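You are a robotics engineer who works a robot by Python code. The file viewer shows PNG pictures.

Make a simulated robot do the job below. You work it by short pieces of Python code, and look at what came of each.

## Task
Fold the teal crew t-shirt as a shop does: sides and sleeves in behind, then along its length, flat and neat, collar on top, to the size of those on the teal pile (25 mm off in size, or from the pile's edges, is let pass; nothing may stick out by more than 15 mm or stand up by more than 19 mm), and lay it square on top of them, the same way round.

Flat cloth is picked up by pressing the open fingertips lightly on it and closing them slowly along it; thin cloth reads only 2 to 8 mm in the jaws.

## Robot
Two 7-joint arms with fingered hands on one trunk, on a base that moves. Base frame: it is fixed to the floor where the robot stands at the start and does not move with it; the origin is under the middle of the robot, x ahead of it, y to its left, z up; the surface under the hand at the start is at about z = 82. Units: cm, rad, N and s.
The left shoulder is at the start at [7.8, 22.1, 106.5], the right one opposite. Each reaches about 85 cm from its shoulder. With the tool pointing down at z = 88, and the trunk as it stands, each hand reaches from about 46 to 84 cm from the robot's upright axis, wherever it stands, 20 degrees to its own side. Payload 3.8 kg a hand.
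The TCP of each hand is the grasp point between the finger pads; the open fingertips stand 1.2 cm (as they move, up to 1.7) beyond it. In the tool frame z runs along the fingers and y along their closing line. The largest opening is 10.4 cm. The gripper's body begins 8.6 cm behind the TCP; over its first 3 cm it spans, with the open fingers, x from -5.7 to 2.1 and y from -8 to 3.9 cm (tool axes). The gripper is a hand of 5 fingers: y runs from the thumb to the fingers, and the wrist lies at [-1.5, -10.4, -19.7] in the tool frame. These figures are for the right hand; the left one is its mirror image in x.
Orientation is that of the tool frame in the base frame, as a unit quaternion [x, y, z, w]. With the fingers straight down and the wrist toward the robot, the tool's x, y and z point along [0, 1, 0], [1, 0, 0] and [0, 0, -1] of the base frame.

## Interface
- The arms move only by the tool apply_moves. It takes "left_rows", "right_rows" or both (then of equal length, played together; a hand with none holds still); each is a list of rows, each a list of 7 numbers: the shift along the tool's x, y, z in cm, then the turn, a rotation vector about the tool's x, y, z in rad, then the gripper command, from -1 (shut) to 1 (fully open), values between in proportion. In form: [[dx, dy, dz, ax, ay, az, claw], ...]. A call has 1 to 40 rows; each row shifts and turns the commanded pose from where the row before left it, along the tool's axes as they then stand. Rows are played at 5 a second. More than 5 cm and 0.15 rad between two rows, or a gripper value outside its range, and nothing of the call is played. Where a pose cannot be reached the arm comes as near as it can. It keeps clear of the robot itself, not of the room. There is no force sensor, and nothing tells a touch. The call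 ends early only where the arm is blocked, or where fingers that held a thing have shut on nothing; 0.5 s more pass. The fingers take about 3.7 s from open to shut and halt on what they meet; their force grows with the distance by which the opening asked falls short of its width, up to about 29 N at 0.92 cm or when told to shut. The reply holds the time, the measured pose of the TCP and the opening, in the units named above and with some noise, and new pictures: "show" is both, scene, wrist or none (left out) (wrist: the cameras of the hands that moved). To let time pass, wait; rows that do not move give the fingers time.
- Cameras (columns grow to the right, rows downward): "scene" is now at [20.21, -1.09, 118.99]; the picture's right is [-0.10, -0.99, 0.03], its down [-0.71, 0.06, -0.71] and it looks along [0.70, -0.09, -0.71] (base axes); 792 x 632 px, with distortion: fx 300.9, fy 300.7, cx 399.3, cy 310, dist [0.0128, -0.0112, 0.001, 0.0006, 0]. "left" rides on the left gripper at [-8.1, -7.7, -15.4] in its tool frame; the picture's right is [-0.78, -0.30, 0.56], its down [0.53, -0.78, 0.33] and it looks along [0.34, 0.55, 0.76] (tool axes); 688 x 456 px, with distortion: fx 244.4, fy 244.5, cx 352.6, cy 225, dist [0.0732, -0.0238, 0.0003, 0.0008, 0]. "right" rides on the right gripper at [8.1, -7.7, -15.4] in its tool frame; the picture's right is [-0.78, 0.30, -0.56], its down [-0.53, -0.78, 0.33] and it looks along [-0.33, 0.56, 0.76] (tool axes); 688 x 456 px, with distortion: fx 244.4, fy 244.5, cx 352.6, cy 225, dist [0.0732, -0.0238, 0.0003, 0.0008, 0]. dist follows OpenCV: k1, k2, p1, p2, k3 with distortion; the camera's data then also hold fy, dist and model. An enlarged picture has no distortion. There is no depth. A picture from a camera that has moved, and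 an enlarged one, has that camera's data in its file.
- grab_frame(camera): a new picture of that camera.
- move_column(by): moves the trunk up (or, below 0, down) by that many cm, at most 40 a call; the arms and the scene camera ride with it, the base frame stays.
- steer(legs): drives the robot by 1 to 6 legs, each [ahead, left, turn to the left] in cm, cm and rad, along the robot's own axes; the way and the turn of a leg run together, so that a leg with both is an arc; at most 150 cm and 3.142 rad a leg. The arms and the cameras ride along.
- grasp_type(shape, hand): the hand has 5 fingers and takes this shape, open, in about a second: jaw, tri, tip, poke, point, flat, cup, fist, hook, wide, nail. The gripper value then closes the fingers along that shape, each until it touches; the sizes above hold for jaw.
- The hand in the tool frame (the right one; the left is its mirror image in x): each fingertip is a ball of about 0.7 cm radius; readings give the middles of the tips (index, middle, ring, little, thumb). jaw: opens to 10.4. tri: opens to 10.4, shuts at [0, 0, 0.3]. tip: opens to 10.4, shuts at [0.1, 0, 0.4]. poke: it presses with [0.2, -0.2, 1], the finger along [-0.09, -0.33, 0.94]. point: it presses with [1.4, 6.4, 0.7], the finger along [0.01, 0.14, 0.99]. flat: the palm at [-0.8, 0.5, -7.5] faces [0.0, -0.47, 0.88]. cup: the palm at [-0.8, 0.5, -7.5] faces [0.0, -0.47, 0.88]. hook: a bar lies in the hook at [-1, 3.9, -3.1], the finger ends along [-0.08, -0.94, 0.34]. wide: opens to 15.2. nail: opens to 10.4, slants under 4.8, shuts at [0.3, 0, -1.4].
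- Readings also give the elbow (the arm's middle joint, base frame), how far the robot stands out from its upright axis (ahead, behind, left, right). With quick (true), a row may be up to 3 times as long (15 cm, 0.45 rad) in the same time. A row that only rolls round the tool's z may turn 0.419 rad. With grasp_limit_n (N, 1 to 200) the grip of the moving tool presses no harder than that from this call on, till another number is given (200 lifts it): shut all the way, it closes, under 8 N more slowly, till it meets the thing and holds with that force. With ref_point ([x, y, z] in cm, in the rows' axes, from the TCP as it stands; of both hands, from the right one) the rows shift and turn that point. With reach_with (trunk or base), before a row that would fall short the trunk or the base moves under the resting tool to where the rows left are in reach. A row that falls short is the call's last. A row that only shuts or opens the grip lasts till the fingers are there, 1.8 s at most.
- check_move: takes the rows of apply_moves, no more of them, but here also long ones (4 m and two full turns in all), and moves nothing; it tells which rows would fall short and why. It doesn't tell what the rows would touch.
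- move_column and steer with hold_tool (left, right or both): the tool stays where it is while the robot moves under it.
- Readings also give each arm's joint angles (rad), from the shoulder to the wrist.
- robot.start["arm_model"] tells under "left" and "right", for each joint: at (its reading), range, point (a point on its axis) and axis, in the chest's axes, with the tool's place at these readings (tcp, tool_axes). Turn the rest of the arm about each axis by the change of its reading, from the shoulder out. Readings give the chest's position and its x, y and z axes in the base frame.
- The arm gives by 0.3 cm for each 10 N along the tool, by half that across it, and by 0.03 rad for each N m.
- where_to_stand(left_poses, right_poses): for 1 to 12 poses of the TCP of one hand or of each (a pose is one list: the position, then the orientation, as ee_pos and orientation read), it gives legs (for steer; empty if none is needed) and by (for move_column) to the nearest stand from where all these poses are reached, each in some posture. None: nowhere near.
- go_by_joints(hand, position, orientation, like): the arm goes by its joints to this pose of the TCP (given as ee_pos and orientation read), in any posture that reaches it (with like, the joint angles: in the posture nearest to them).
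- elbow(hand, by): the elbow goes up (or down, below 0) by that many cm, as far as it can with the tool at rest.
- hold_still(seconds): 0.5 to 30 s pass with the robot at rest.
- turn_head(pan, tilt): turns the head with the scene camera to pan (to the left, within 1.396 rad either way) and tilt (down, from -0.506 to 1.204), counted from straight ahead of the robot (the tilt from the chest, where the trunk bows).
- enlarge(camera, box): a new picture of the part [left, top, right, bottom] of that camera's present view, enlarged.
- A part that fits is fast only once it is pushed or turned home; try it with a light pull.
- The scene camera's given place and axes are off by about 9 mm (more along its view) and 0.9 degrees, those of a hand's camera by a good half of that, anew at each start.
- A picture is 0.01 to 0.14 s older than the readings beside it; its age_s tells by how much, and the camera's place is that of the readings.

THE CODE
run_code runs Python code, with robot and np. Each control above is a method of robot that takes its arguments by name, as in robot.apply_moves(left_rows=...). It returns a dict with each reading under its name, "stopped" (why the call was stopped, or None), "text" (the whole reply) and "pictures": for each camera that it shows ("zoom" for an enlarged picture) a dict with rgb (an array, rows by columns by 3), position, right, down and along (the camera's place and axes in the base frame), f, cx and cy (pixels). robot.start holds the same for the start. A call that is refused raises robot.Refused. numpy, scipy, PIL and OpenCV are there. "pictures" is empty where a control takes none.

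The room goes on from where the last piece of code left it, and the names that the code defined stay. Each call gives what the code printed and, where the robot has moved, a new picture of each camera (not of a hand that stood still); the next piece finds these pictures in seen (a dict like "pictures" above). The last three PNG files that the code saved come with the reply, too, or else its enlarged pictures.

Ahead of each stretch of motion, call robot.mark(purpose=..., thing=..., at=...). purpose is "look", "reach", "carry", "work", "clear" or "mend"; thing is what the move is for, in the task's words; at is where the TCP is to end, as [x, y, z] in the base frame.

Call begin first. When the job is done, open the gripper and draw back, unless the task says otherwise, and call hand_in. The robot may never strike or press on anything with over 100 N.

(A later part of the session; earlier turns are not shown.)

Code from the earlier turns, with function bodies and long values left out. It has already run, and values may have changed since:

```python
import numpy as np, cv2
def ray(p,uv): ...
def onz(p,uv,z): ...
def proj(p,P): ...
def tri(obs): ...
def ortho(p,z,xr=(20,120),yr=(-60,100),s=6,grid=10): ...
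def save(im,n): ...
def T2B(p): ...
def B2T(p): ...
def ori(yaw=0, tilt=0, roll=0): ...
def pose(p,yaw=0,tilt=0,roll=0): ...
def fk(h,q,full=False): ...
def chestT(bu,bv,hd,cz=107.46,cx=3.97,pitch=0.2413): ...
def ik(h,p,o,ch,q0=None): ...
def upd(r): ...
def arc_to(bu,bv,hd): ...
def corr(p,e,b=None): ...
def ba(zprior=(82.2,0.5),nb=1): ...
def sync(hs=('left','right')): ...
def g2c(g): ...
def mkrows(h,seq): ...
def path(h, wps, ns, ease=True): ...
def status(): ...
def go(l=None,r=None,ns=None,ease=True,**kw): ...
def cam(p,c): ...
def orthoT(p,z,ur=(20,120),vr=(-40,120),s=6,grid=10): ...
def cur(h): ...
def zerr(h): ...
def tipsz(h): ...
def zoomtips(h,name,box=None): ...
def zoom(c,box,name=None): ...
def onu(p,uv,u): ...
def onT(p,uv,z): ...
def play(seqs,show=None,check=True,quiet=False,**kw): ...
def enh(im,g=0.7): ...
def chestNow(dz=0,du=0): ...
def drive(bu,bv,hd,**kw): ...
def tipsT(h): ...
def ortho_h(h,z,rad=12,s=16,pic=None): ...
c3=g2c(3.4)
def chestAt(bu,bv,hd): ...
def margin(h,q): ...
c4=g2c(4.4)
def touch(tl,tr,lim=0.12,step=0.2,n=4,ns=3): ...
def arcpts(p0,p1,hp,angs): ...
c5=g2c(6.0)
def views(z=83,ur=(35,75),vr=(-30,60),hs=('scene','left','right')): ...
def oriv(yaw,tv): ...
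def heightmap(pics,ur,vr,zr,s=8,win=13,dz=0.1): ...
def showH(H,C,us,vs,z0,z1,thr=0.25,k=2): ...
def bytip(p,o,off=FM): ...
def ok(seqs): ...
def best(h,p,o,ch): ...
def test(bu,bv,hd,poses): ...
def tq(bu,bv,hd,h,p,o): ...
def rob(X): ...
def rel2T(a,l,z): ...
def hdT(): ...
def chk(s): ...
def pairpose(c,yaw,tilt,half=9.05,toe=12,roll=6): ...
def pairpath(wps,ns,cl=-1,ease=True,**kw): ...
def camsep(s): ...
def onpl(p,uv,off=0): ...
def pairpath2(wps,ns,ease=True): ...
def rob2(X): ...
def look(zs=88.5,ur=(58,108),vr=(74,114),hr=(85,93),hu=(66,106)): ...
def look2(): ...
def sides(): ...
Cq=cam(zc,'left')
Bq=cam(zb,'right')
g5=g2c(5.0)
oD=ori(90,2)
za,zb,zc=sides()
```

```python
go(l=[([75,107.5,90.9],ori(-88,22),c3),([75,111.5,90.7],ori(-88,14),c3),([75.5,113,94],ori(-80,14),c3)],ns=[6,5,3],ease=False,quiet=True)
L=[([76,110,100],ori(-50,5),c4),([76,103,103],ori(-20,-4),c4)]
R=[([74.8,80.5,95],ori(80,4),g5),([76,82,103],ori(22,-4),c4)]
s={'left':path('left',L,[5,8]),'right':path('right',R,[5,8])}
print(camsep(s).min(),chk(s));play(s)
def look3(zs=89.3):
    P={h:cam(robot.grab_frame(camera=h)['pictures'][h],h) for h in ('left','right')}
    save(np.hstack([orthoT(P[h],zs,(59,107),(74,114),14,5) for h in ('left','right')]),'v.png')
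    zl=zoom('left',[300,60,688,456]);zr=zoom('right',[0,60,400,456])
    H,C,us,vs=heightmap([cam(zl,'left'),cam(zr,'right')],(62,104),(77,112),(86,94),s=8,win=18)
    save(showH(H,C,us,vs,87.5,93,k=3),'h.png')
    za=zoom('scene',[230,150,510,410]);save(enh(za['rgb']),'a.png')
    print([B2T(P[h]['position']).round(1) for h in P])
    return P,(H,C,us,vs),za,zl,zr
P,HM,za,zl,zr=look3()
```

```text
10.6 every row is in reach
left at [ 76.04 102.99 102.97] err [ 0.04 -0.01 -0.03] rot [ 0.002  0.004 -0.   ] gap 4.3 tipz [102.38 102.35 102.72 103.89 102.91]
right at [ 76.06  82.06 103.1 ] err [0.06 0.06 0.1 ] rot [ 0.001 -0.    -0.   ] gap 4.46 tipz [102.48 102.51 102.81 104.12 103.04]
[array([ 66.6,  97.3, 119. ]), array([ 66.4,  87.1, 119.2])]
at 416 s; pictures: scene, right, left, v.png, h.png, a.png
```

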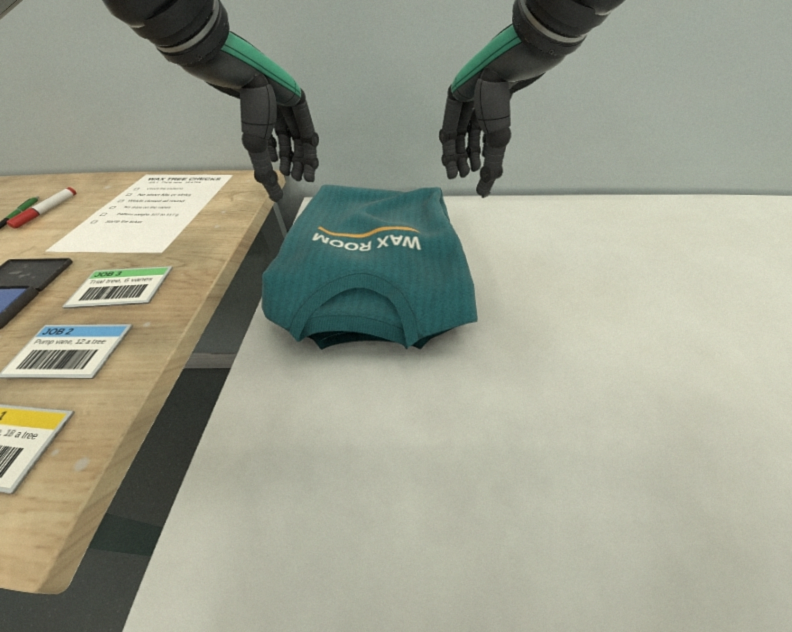

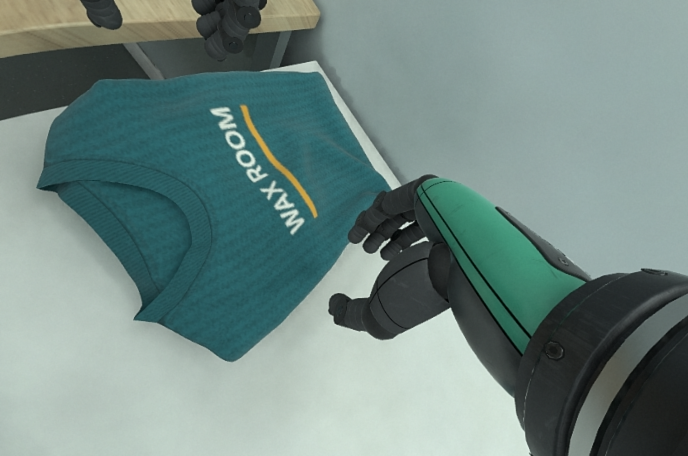

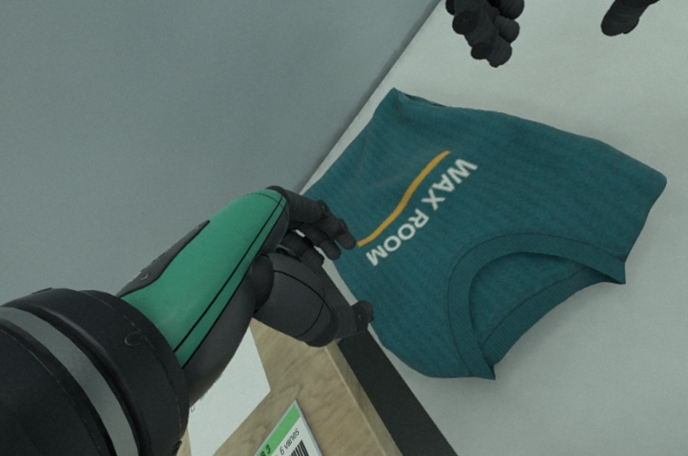

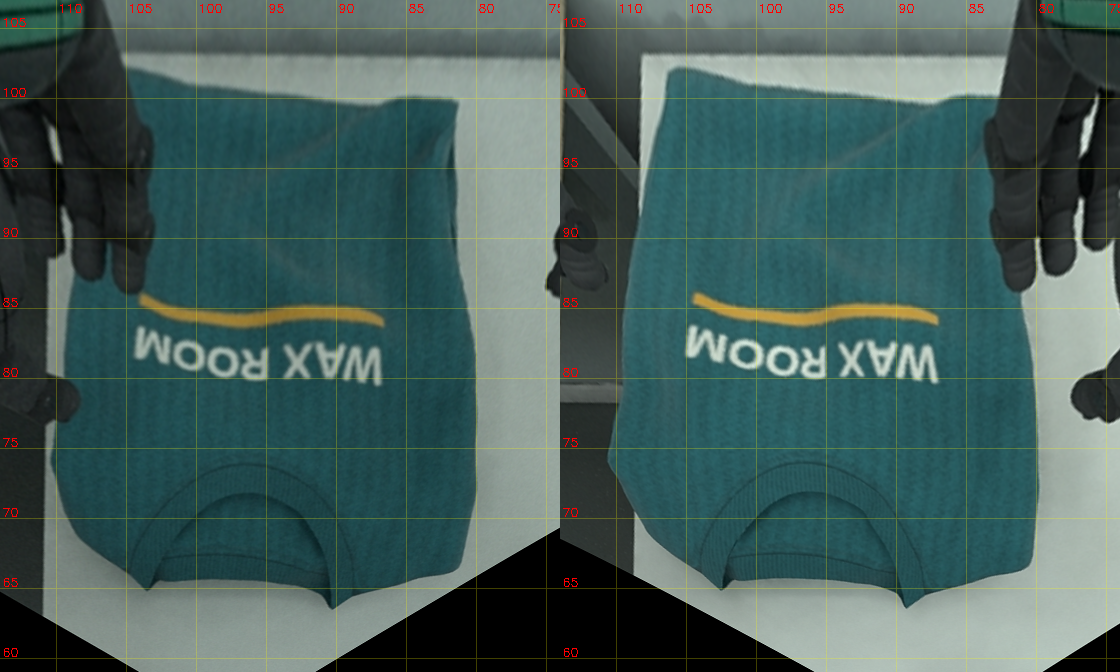

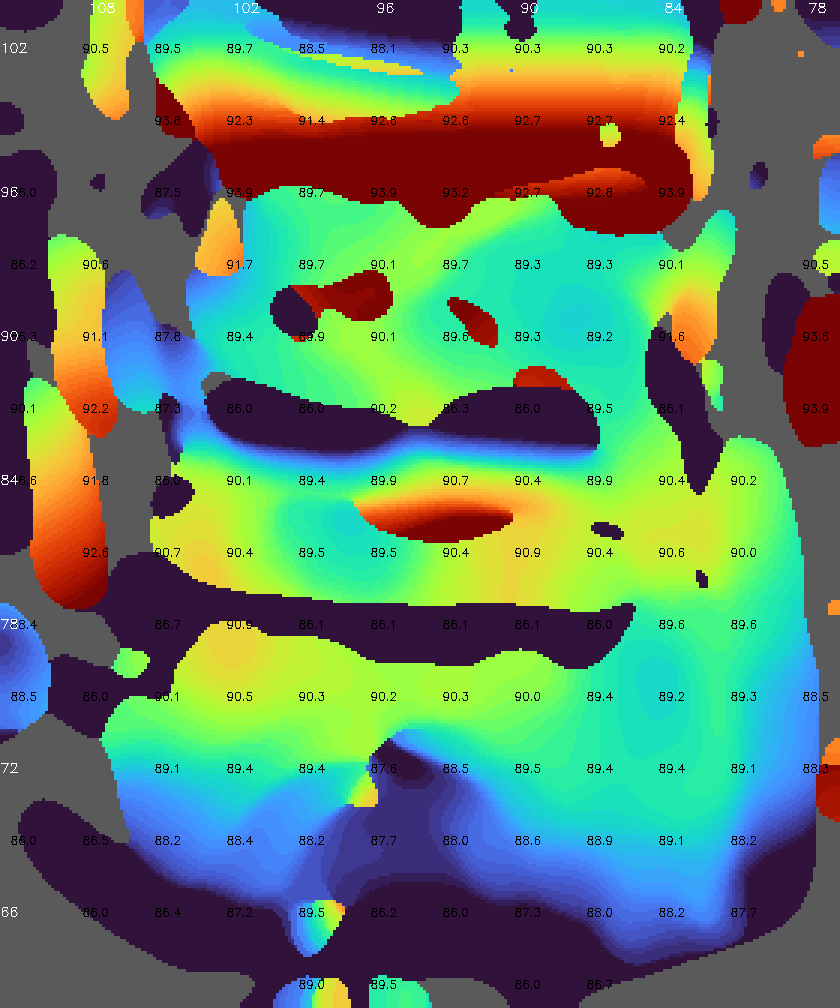

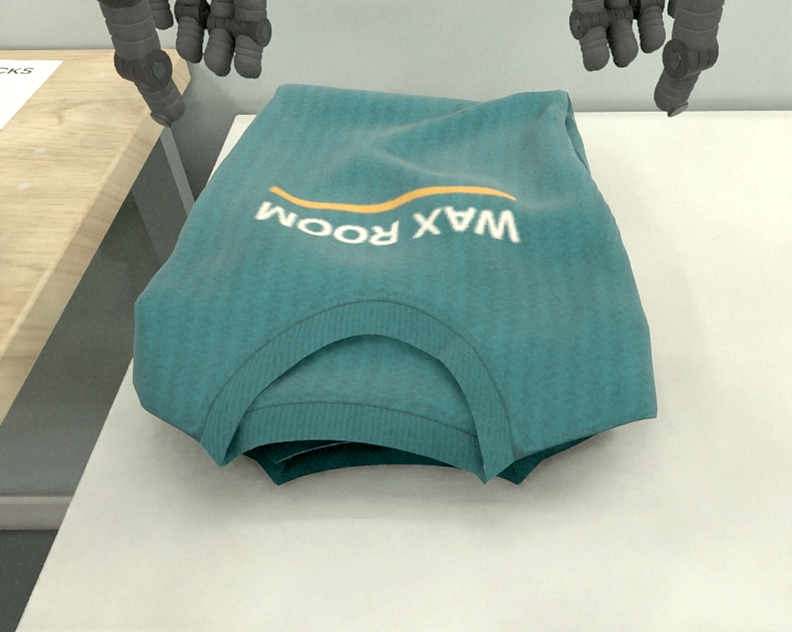

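```python
robot.mark(purpose="work", thing="fold of the teal t-shirt, to square it on the pile", at=list(map(float,T2B([101,103.3,90.2]))))
oLf=ori(-8,3,-9);oRf=ori(8,3,9)
L=[([90,103.2,101],ori(-12,2,-7),c4),([99.3,103.2,94.5],oLf,c4)]
R=[([89,84,101],ori(13,2,7),c4),([97.3,84.8,94.5],oRf,c4)]
s={'left':path('left',L,[6,6]),'right':path('right',R,[6,6])}
print(camsep(s).min(),chk(s));play(s)
def lookfar():
    P={h:cam(robot.grab_frame(camera=h)['pictures'][h],h) for h in ('left','right')}
    save(np.hstack([orthoT(P[h],89.3,(82,108),(76,112),18,2) for h in ('left','right')]),'v.png')
    zl=zoom('left',[300,100,688,456]);zr=zoom('right',[0,100,400,456])
    H,C,us,vs=heightmap([cam(zl,'left'),cam(zr,'right')],(84,104),(77,112),(86,94),s=8,win=18)
    save(showH(H,C,us,vs,87.5,93,k=3),'h.png')
    print([B2T(P[h]['position']).round(1) for h in P])
    return P
P=lookfar()
```

```text
9.9 every row is in reach
left at [ 99.27 103.13  94.38] err [-0.03 -0.07 -0.12] rot [-0.002  0.003  0.001] gap 4.3 tipz [94.26 93.95 94.05 95.   93.96]
right at [97.26 84.91 94.49] err [-0.04  0.11 -0.01] rot [0.003 0.002 0.001] gap 4.46 tipz [94.32 94.07 94.13 95.2  94.07]
[array([ 89.6,  98.4, 110.7]), array([ 87.5,  89.3, 110.8])]
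at 419 s; pictures: scene, right, left, v.png, h.png
```

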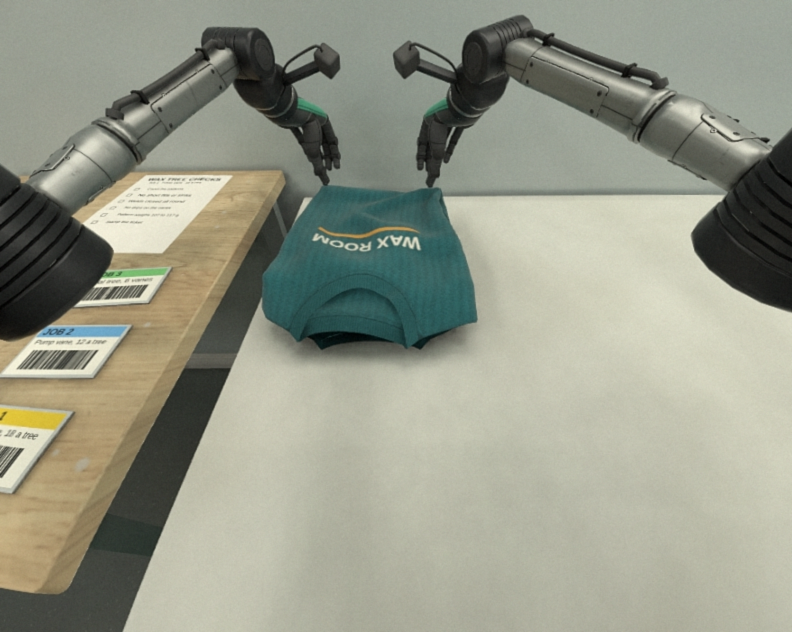

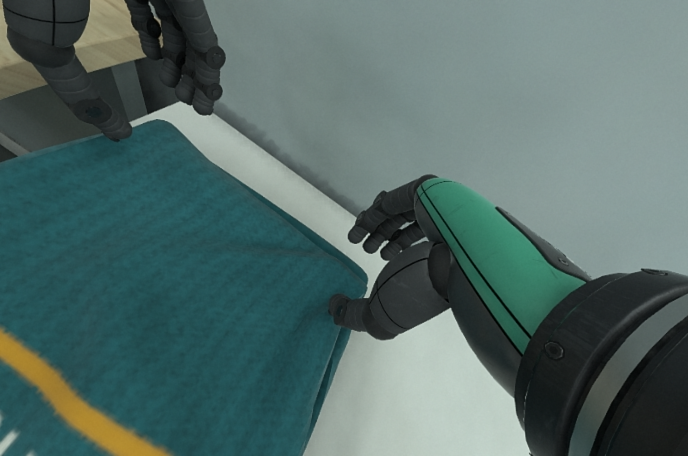

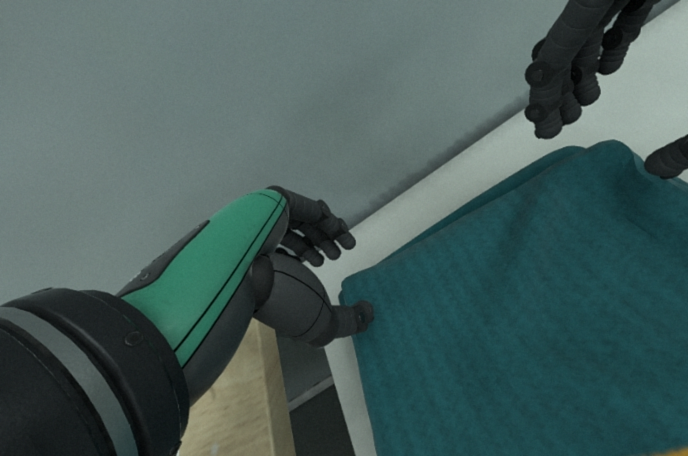

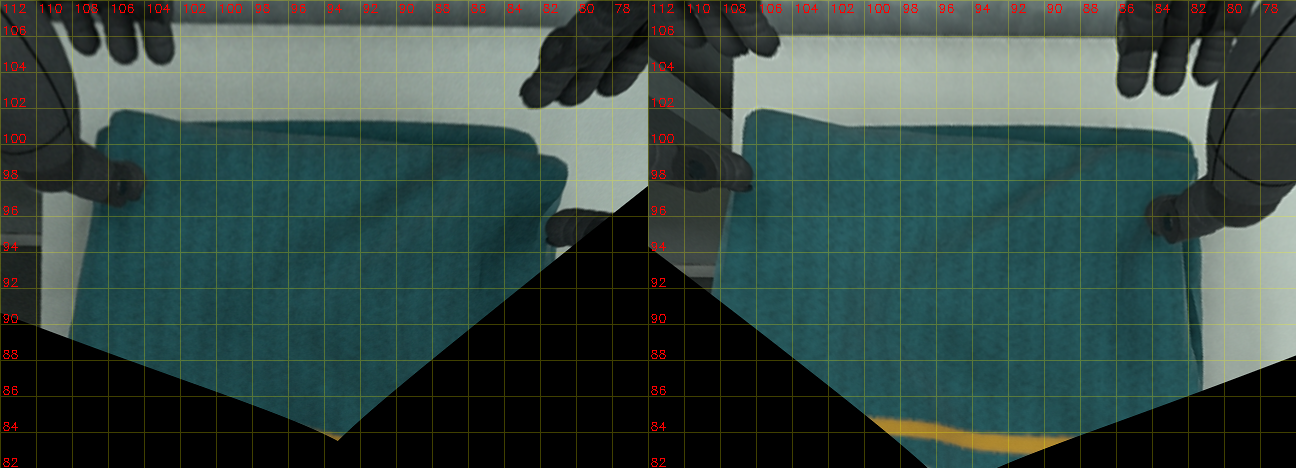

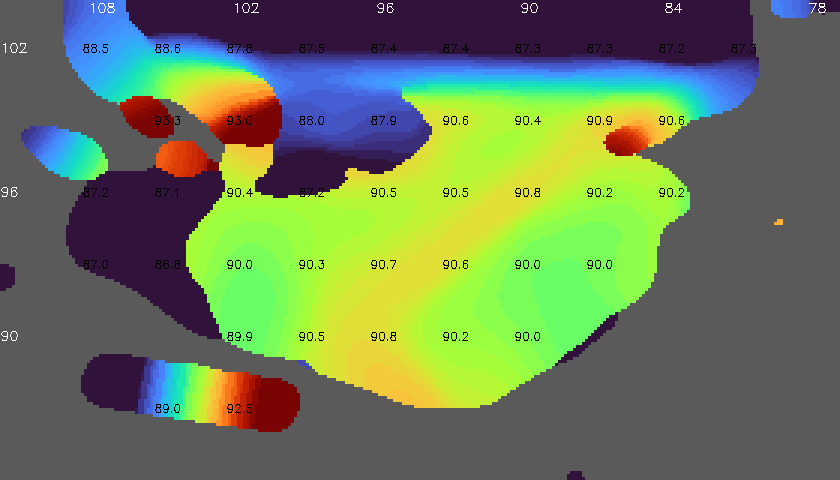

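```python
uL,uR=97.3,95.3
def oF(t): return ori(-9,t,-9),ori(6,t,9)
def both(du,z,t,c,dl=(0,0),dr=(0,0)):
    a,b=oF(t);return ([uL+du+dl[0],103.2+dl[1],z],a,c),([uR+du+dr[0],84.9+dr[1],z],b,c)
W=[both(2.9,92,1,c4),both(2.9,89.85,0,c4),both(2.0,90.05,7,g2c(2.6)),both(1.2,90.3,14,-1),both(1.2,90.4,14,-1)]
s={'left':path('left',[w[0] for w in W],[2,3,4,6,2],False),'right':path('right',[w[1] for w in W],[2,3,4,6,2],False)}
print(camsep(s).min(),chk(s));play(s)
print(tipsT('left').round(2),tipsT('right').round(2))
zd=zoom('right',[20,50,240,190]);ze=zoom('left',[470,70,680,200])
save(np.hstack([enh(zd['rgb']),enh(ze['rgb'])]),'b.png')
za=zoom('scene',[230,150,510,410]);save(enh(za['rgb']),'a.png')
```

```text
9.4 every row is in reach
left at [ 98.53 103.12  90.4 ] err [ 0.03 -0.08  0.  ] rot [ 0.001  0.002 -0.   ] gap 0.41 tipz [90.45 90.12 90.01 90.98 90.68]
right at [96.56 85.06 90.43] err [0.06 0.16 0.03] rot [-0.002 -0.002  0.001] gap 0.67 tipz [90.47 90.19 90.18 91.15 90.57]
[[ 99.05 101.76  90.45]
 [ 99.89 103.82  90.12]
 [ 99.47 105.67  90.01]
 [ 99.71 107.46  90.98]
 [ 98.57 103.09  90.68]] [[97.88 85.34 90.47]
 [97.85 84.18 90.19]
 [97.53 82.4  90.18]
 [97.56 80.75 91.15]
 [96.58 85.08 90.57]]
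at 423 s; pictures: scene, right, left, b.png, a.png
```

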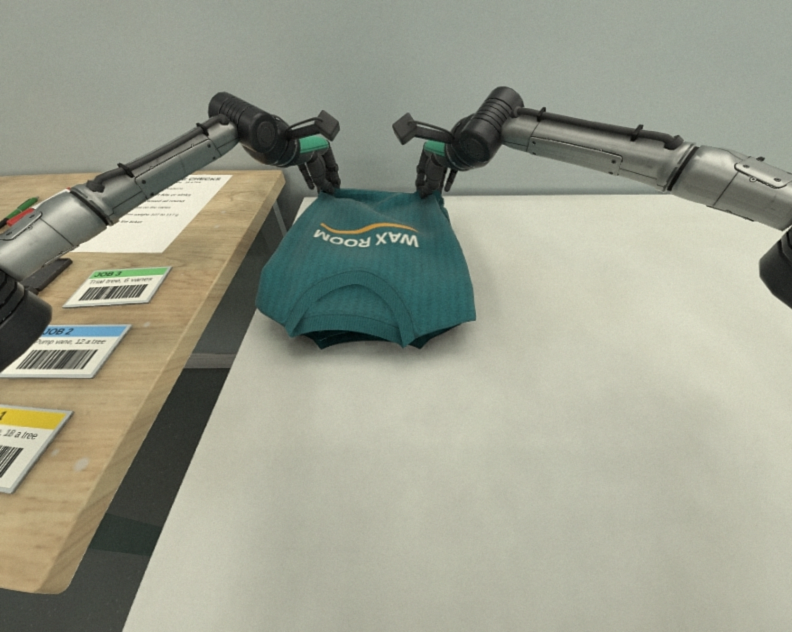

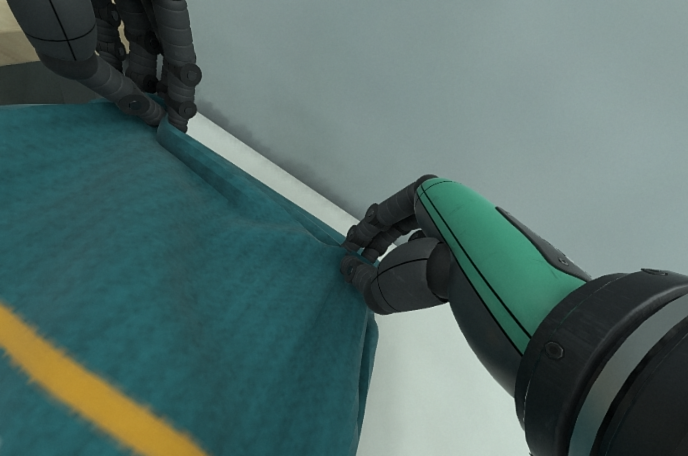

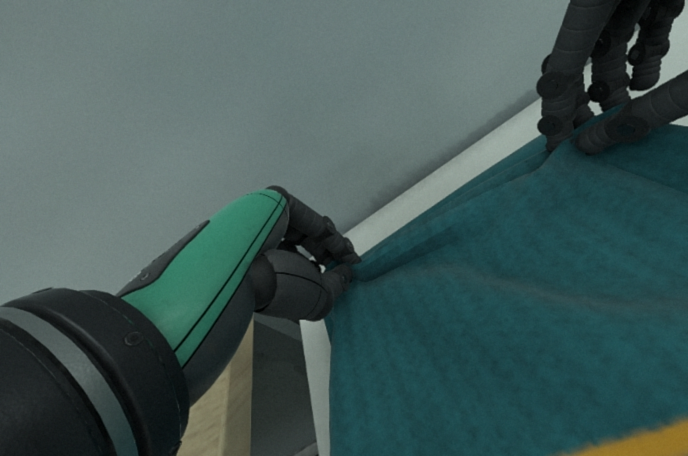

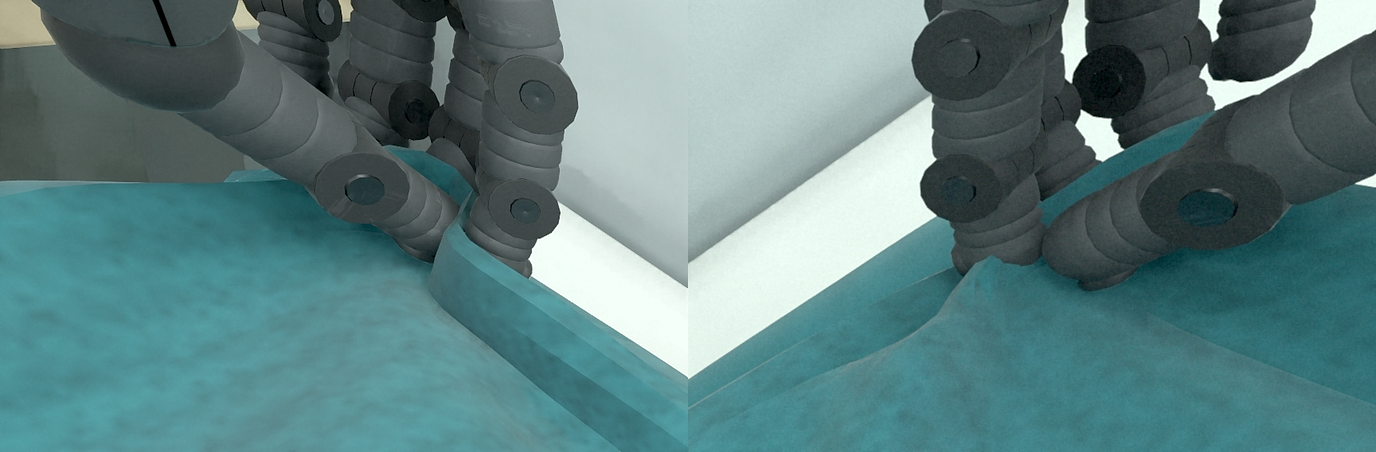

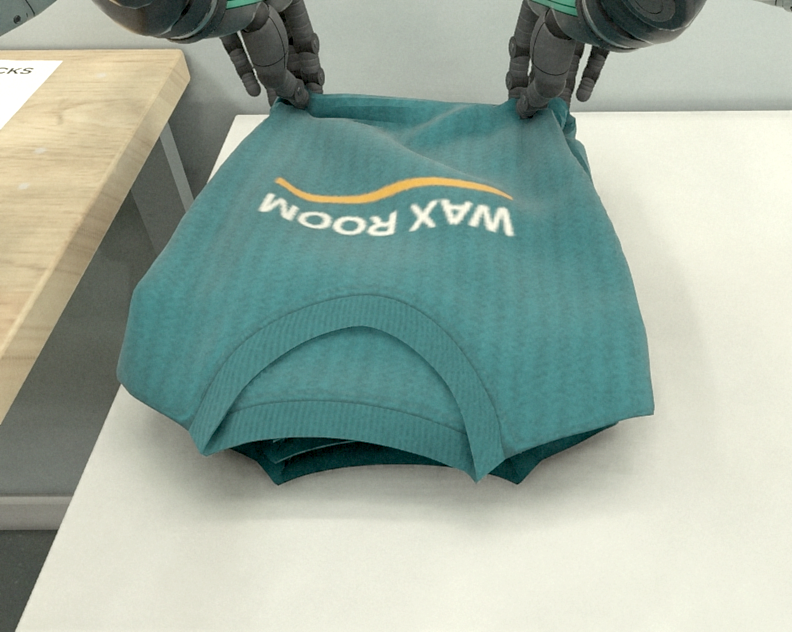

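```python
a,b=ori(-7,14,-9),ori(8,14,9)
go(l=[([99.3,103.9,90.5],a,-1)],r=[([99.3,85.1,90.5],b,-1)],ns=[8])
za=zoom('scene',[230,150,510,410]);save(enh(za['rgb']),'a.png')
A=cam(za,'scene');save(orthoT(A,88.5,(59,107),(74,114),14,5),'v.png')
```

```text
left at [ 99.31 103.83  90.49] err [ 0.01 -0.07 -0.01] rot [-0.003  0.006 -0.001] gap 0.07 tipz [90.28 90.02 90.08 91.08 90.62]
right at [99.3  85.34 90.58] err [0.   0.24 0.08] rot [ 0.002 -0.    -0.003] gap 0.55 tipz [90.58 90.34 90.28 91.22 90.72]
at 427 s; pictures: scene, right, left, a.png, v.png
```

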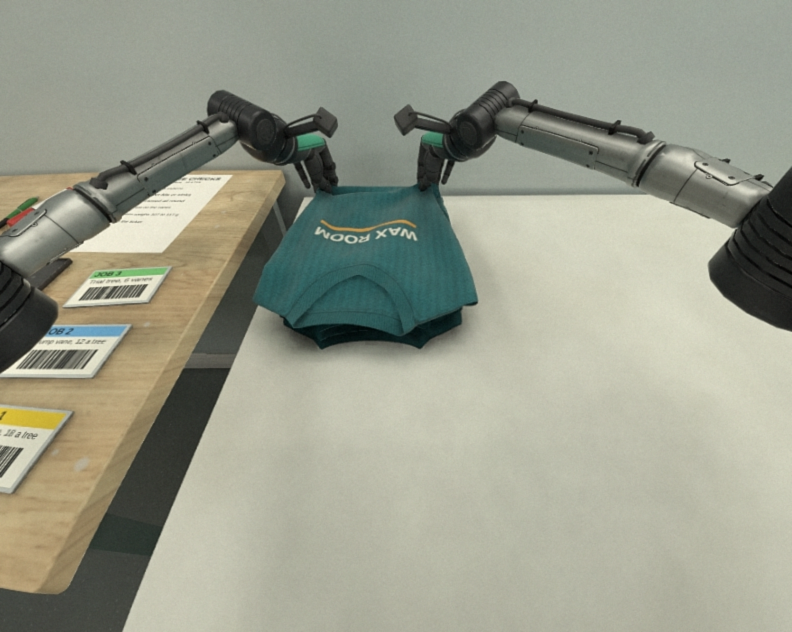

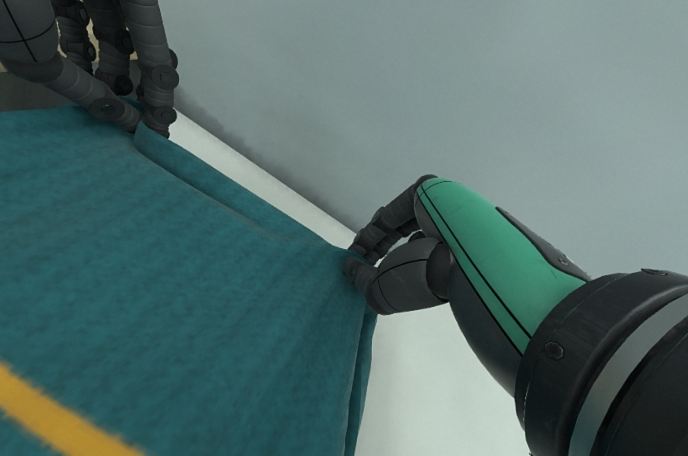

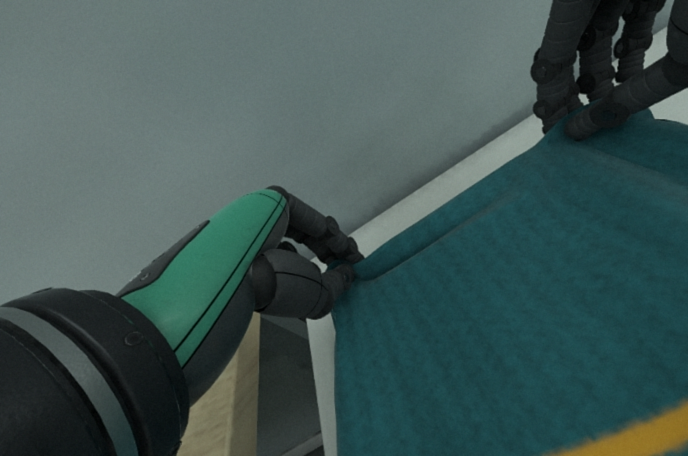

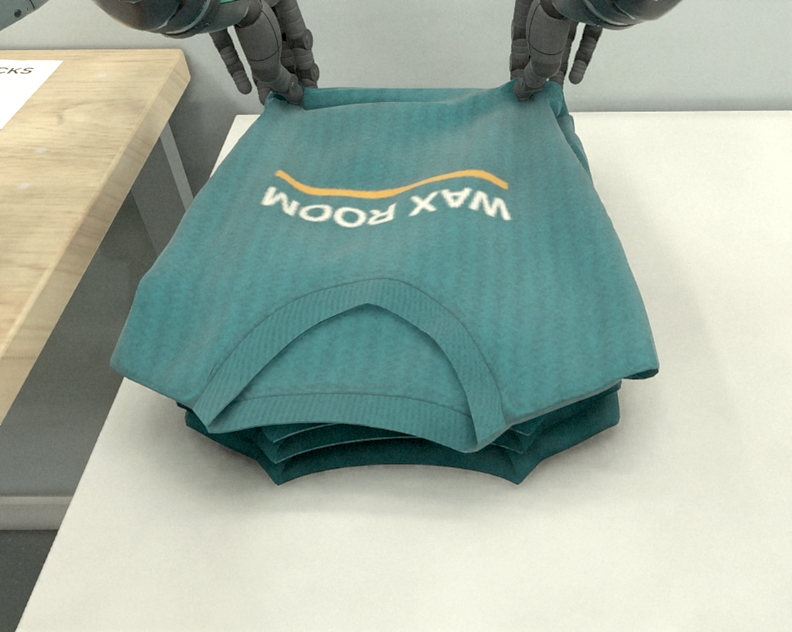

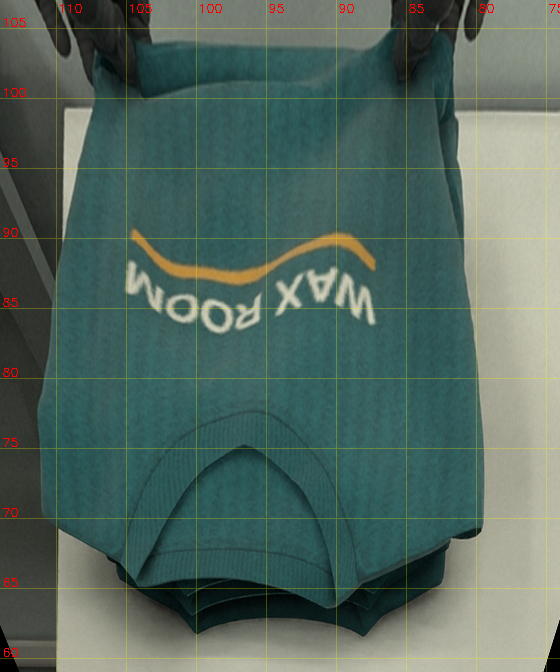

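```python
import inspect
status()
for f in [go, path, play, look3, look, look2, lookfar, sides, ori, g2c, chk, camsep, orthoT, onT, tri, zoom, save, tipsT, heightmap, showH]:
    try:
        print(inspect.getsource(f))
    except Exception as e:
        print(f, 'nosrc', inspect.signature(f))
```

```text
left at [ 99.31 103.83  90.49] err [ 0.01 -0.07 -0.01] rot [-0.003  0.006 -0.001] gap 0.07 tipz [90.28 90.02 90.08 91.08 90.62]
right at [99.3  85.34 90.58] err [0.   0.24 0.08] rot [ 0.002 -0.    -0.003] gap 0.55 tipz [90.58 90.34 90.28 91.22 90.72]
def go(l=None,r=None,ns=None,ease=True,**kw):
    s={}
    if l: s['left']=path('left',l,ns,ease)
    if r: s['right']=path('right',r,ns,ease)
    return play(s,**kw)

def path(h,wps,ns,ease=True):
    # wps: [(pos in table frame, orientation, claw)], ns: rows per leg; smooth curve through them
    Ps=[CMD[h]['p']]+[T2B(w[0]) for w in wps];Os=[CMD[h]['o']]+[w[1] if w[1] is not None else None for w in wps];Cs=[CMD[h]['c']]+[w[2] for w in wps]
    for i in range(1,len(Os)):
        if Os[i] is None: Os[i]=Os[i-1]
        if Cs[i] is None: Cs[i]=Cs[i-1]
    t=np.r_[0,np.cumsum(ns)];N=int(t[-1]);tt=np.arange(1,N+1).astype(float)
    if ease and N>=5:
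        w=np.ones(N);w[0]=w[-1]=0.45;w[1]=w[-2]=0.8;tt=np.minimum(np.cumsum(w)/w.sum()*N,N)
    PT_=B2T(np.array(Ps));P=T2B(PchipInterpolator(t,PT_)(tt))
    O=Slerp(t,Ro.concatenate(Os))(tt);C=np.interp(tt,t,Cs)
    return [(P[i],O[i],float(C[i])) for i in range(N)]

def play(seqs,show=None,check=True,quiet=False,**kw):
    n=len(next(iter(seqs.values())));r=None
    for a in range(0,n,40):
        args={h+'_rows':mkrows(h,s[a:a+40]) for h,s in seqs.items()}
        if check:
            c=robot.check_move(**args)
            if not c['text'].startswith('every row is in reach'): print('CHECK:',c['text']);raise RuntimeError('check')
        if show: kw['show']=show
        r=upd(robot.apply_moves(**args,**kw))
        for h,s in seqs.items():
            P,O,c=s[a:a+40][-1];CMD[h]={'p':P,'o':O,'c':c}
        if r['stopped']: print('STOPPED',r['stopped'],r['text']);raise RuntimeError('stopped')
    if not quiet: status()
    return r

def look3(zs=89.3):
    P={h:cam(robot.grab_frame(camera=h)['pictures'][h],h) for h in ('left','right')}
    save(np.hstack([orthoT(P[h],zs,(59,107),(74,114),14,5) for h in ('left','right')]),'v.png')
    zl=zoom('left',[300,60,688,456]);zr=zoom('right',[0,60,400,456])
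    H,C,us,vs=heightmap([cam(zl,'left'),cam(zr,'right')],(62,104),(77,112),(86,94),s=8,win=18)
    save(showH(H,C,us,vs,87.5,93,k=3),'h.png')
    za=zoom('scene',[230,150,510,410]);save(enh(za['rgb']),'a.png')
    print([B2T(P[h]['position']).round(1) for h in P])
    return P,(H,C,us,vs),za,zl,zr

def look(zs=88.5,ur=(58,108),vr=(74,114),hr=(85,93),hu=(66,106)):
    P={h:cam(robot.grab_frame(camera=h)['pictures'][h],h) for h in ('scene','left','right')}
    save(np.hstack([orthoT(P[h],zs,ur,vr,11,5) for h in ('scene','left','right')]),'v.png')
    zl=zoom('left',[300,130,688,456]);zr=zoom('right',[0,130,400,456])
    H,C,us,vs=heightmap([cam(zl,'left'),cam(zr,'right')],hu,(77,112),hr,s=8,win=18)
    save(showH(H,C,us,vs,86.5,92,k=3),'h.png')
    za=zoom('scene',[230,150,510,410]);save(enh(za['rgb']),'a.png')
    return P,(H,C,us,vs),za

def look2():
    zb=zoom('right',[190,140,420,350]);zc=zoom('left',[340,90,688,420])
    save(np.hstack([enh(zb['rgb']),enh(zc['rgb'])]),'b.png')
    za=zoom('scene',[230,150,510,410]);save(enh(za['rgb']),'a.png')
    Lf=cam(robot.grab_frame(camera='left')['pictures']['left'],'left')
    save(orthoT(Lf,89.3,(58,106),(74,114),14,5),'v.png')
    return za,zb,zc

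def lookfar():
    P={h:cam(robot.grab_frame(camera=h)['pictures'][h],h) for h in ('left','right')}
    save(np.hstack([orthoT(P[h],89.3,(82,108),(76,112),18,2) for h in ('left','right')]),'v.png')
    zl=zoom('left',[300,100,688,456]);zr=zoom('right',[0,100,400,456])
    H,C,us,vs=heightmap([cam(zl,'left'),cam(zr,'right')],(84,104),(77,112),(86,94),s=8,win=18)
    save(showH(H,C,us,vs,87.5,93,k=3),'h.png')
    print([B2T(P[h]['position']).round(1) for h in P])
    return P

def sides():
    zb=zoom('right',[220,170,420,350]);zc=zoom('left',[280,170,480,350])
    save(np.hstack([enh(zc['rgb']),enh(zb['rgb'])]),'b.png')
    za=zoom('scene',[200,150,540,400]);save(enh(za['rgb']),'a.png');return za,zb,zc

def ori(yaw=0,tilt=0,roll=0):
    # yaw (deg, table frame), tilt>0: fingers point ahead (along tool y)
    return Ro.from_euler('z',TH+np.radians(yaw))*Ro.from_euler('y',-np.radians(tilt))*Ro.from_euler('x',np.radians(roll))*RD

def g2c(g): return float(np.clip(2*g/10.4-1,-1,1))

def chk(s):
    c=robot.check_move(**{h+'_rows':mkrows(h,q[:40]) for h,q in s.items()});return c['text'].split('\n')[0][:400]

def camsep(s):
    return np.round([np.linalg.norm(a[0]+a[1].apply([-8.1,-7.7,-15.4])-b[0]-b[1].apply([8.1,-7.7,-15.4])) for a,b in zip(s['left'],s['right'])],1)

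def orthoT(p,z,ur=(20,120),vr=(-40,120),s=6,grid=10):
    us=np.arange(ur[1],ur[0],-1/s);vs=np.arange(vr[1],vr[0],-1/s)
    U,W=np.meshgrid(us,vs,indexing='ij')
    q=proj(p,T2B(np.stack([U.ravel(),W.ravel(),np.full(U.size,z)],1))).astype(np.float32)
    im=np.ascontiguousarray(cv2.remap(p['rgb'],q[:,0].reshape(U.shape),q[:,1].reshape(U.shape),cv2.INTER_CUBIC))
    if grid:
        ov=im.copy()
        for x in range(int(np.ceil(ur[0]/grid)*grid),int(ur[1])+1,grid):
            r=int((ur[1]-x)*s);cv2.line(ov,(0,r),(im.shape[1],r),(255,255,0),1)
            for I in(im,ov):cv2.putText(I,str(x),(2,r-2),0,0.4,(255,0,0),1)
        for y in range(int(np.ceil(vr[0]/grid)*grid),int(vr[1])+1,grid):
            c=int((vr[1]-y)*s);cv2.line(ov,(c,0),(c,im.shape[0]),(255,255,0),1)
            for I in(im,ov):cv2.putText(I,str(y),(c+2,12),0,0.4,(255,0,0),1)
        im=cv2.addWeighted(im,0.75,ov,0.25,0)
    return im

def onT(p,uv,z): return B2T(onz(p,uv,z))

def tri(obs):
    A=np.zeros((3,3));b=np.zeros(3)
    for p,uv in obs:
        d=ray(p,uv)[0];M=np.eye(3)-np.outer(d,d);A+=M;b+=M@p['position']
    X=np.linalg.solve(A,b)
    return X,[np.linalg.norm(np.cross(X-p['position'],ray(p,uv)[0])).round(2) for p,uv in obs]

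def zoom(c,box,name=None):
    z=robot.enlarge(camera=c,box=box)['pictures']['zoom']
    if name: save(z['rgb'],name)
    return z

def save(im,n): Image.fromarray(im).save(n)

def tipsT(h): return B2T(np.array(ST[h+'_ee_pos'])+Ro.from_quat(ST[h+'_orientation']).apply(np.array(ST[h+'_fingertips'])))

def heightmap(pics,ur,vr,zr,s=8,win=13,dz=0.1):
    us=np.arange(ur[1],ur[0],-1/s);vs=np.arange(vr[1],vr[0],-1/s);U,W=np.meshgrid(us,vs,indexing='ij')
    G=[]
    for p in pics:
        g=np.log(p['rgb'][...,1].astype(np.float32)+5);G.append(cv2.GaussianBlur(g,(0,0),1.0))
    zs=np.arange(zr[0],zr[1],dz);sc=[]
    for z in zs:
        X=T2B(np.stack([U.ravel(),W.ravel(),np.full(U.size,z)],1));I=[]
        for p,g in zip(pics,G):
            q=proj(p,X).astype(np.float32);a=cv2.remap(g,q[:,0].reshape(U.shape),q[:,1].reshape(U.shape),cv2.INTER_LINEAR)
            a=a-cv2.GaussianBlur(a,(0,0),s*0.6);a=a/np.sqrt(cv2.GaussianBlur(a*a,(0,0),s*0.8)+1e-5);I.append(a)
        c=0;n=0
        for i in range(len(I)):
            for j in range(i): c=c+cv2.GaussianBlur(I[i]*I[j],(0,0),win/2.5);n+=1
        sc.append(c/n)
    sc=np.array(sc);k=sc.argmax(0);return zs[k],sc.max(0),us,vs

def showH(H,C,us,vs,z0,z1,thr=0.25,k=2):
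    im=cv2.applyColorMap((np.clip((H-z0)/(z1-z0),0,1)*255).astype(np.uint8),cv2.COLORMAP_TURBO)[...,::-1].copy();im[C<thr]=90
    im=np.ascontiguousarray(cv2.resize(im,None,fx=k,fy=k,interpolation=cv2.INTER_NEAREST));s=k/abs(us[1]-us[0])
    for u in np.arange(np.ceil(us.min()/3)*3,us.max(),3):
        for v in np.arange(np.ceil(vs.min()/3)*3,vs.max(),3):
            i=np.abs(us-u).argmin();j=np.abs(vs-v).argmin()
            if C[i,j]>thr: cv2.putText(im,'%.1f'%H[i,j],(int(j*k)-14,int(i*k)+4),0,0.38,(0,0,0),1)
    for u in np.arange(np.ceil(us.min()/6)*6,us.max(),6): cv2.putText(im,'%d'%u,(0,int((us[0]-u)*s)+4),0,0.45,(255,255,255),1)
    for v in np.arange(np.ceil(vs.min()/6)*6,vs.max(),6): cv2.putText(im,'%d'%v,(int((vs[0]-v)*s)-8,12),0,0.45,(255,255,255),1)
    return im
at 427 s; pictures: none, as the robot has not moved
```

```python
P={h:cam(robot.grab_frame(camera=h)['pictures'][h],h) for h in ('scene','left','right')}
save(np.hstack([enh(P['left']['rgb']),enh(P['right']['rgb'])]),'w.png')
za=zoom('scene',[230,150,510,410]);save(enh(za['rgb']),'a.png')
save(np.hstack([orthoT(P[h],89.3,(58,108),(74,114),11,5) for h in ('scene','left','right')]),'v.png')
print(c3,c4,c5,g5)
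```

```text
-0.34615384615384615 -0.15384615384615385 0.15384615384615374 -0.03846153846153855
at 429 s; pictures: w.png, a.png, v.png
```

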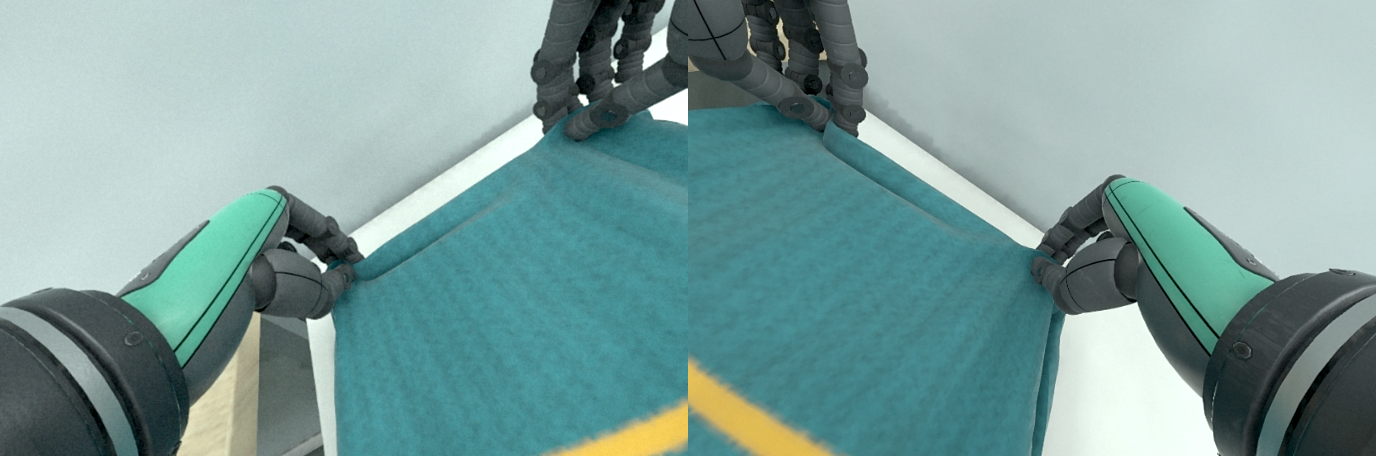

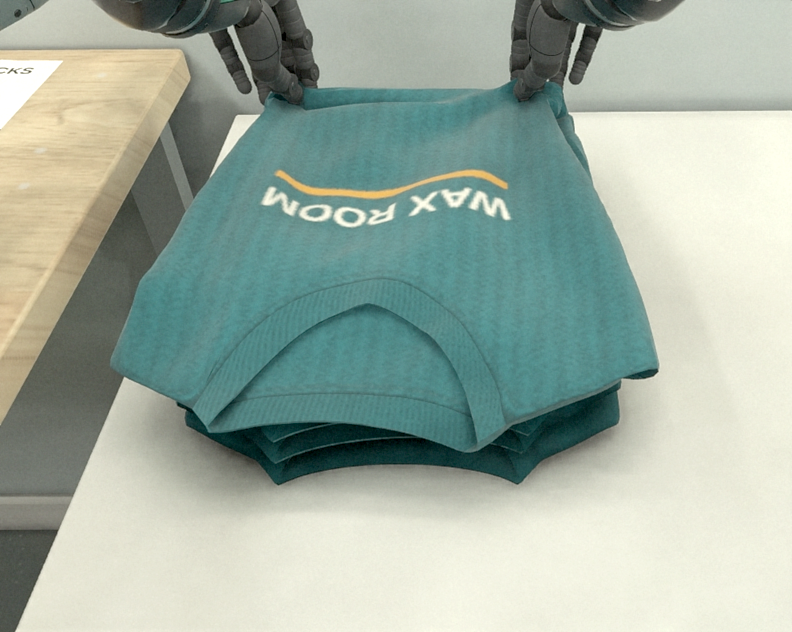

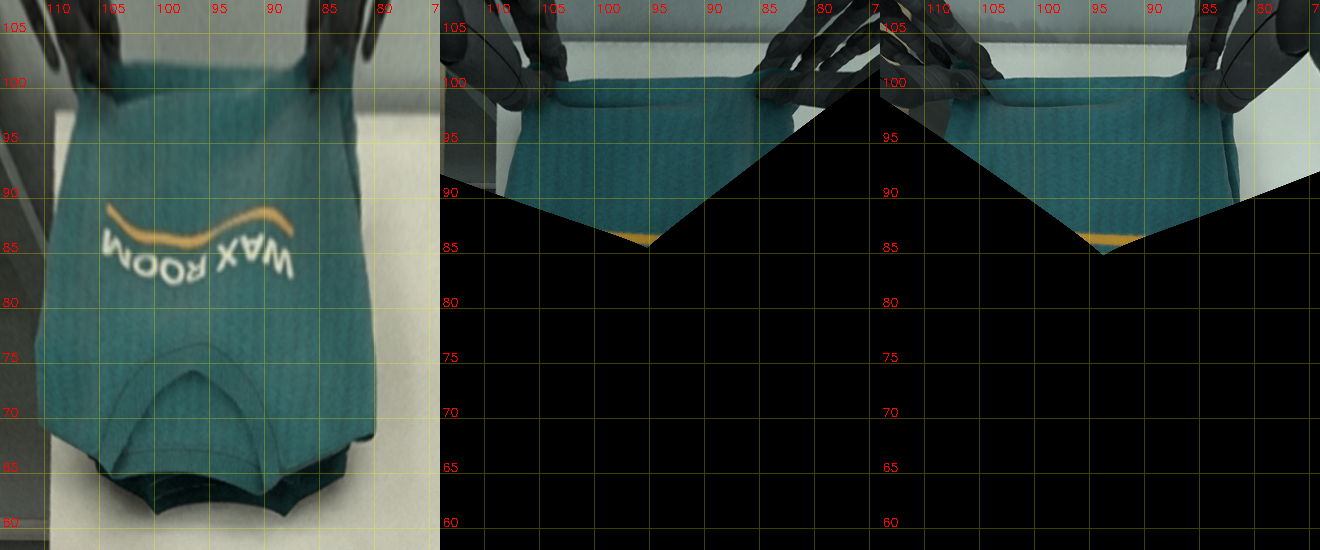

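```python
robot.mark(purpose='clear',thing='teal crew t-shirt',at=T2B([101.5,103.9,96]).tolist())
s={'left':path('left',[((101.0,103.9,90.6),ori(-7,14,-9),c3),((102.3,103.9,91.6),ori(-7,20,-7),c3),((102.0,103.9,95.5),ori(-7,20,-4),c3)],[8,4,4]),
   'right':path('right',[((101.0,85.1,90.6),ori(8,14,9),c3),((102.3,85.1,91.6),ori(8,20,7),c3),((102.0,85.1,95.5),ori(8,20,4),c3)],[8,4,4])}
print(chk(s),camsep(s).min())
play(s)
s={'left':path('left',[((92,103.5,100),ori(-12,10),c3),((76,103,103),ori(-20,-4),c4)],[5,6]),
   'right':path('right',[((92,83.5,100),ori(14,10),c3),((76,82,103),ori(22,-4),c4)],[5,6])}
print(chk(s),camsep(s).min())
robot.mark(purpose='reach',thing='left side fold of the teal t-shirt',at=T2B([76,103,103]).tolist())
play(s)
R=look3()
```

```text
every row is in reach 8.2
left at [102.01 103.81  95.44] err [ 0.01 -0.09 -0.06] rot [-0.008  0.005 -0.005] gap 3.5 tipz [95.96 95.79 96.09 97.23 94.36]
right at [101.95  85.25  95.56] err [-0.05  0.15  0.06] rot [0.001 0.001 0.003] gap 3.29 tipz [95.97 95.9  96.26 97.35 94.42]
every row is in reach 8.3
left at [ 76.   103.05 102.97] err [-0.    0.05 -0.03] rot [-0.003 -0.    -0.003] gap 4.35 tipz [102.38 102.39 102.75 103.92 102.79]
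right at [ 75.98  82.06 103.04] err [-0.02  0.06  0.04] rot [ 0.003 -0.001 -0.   ] gap 4.28 tipz [102.48 102.44 102.85 103.98 102.97]
[array([ 66.5,  97.4, 119. ]), array([ 66.3,  87. , 119.2])]
at 436 s; pictures: scene, right, left, v.png, h.png, a.png
```

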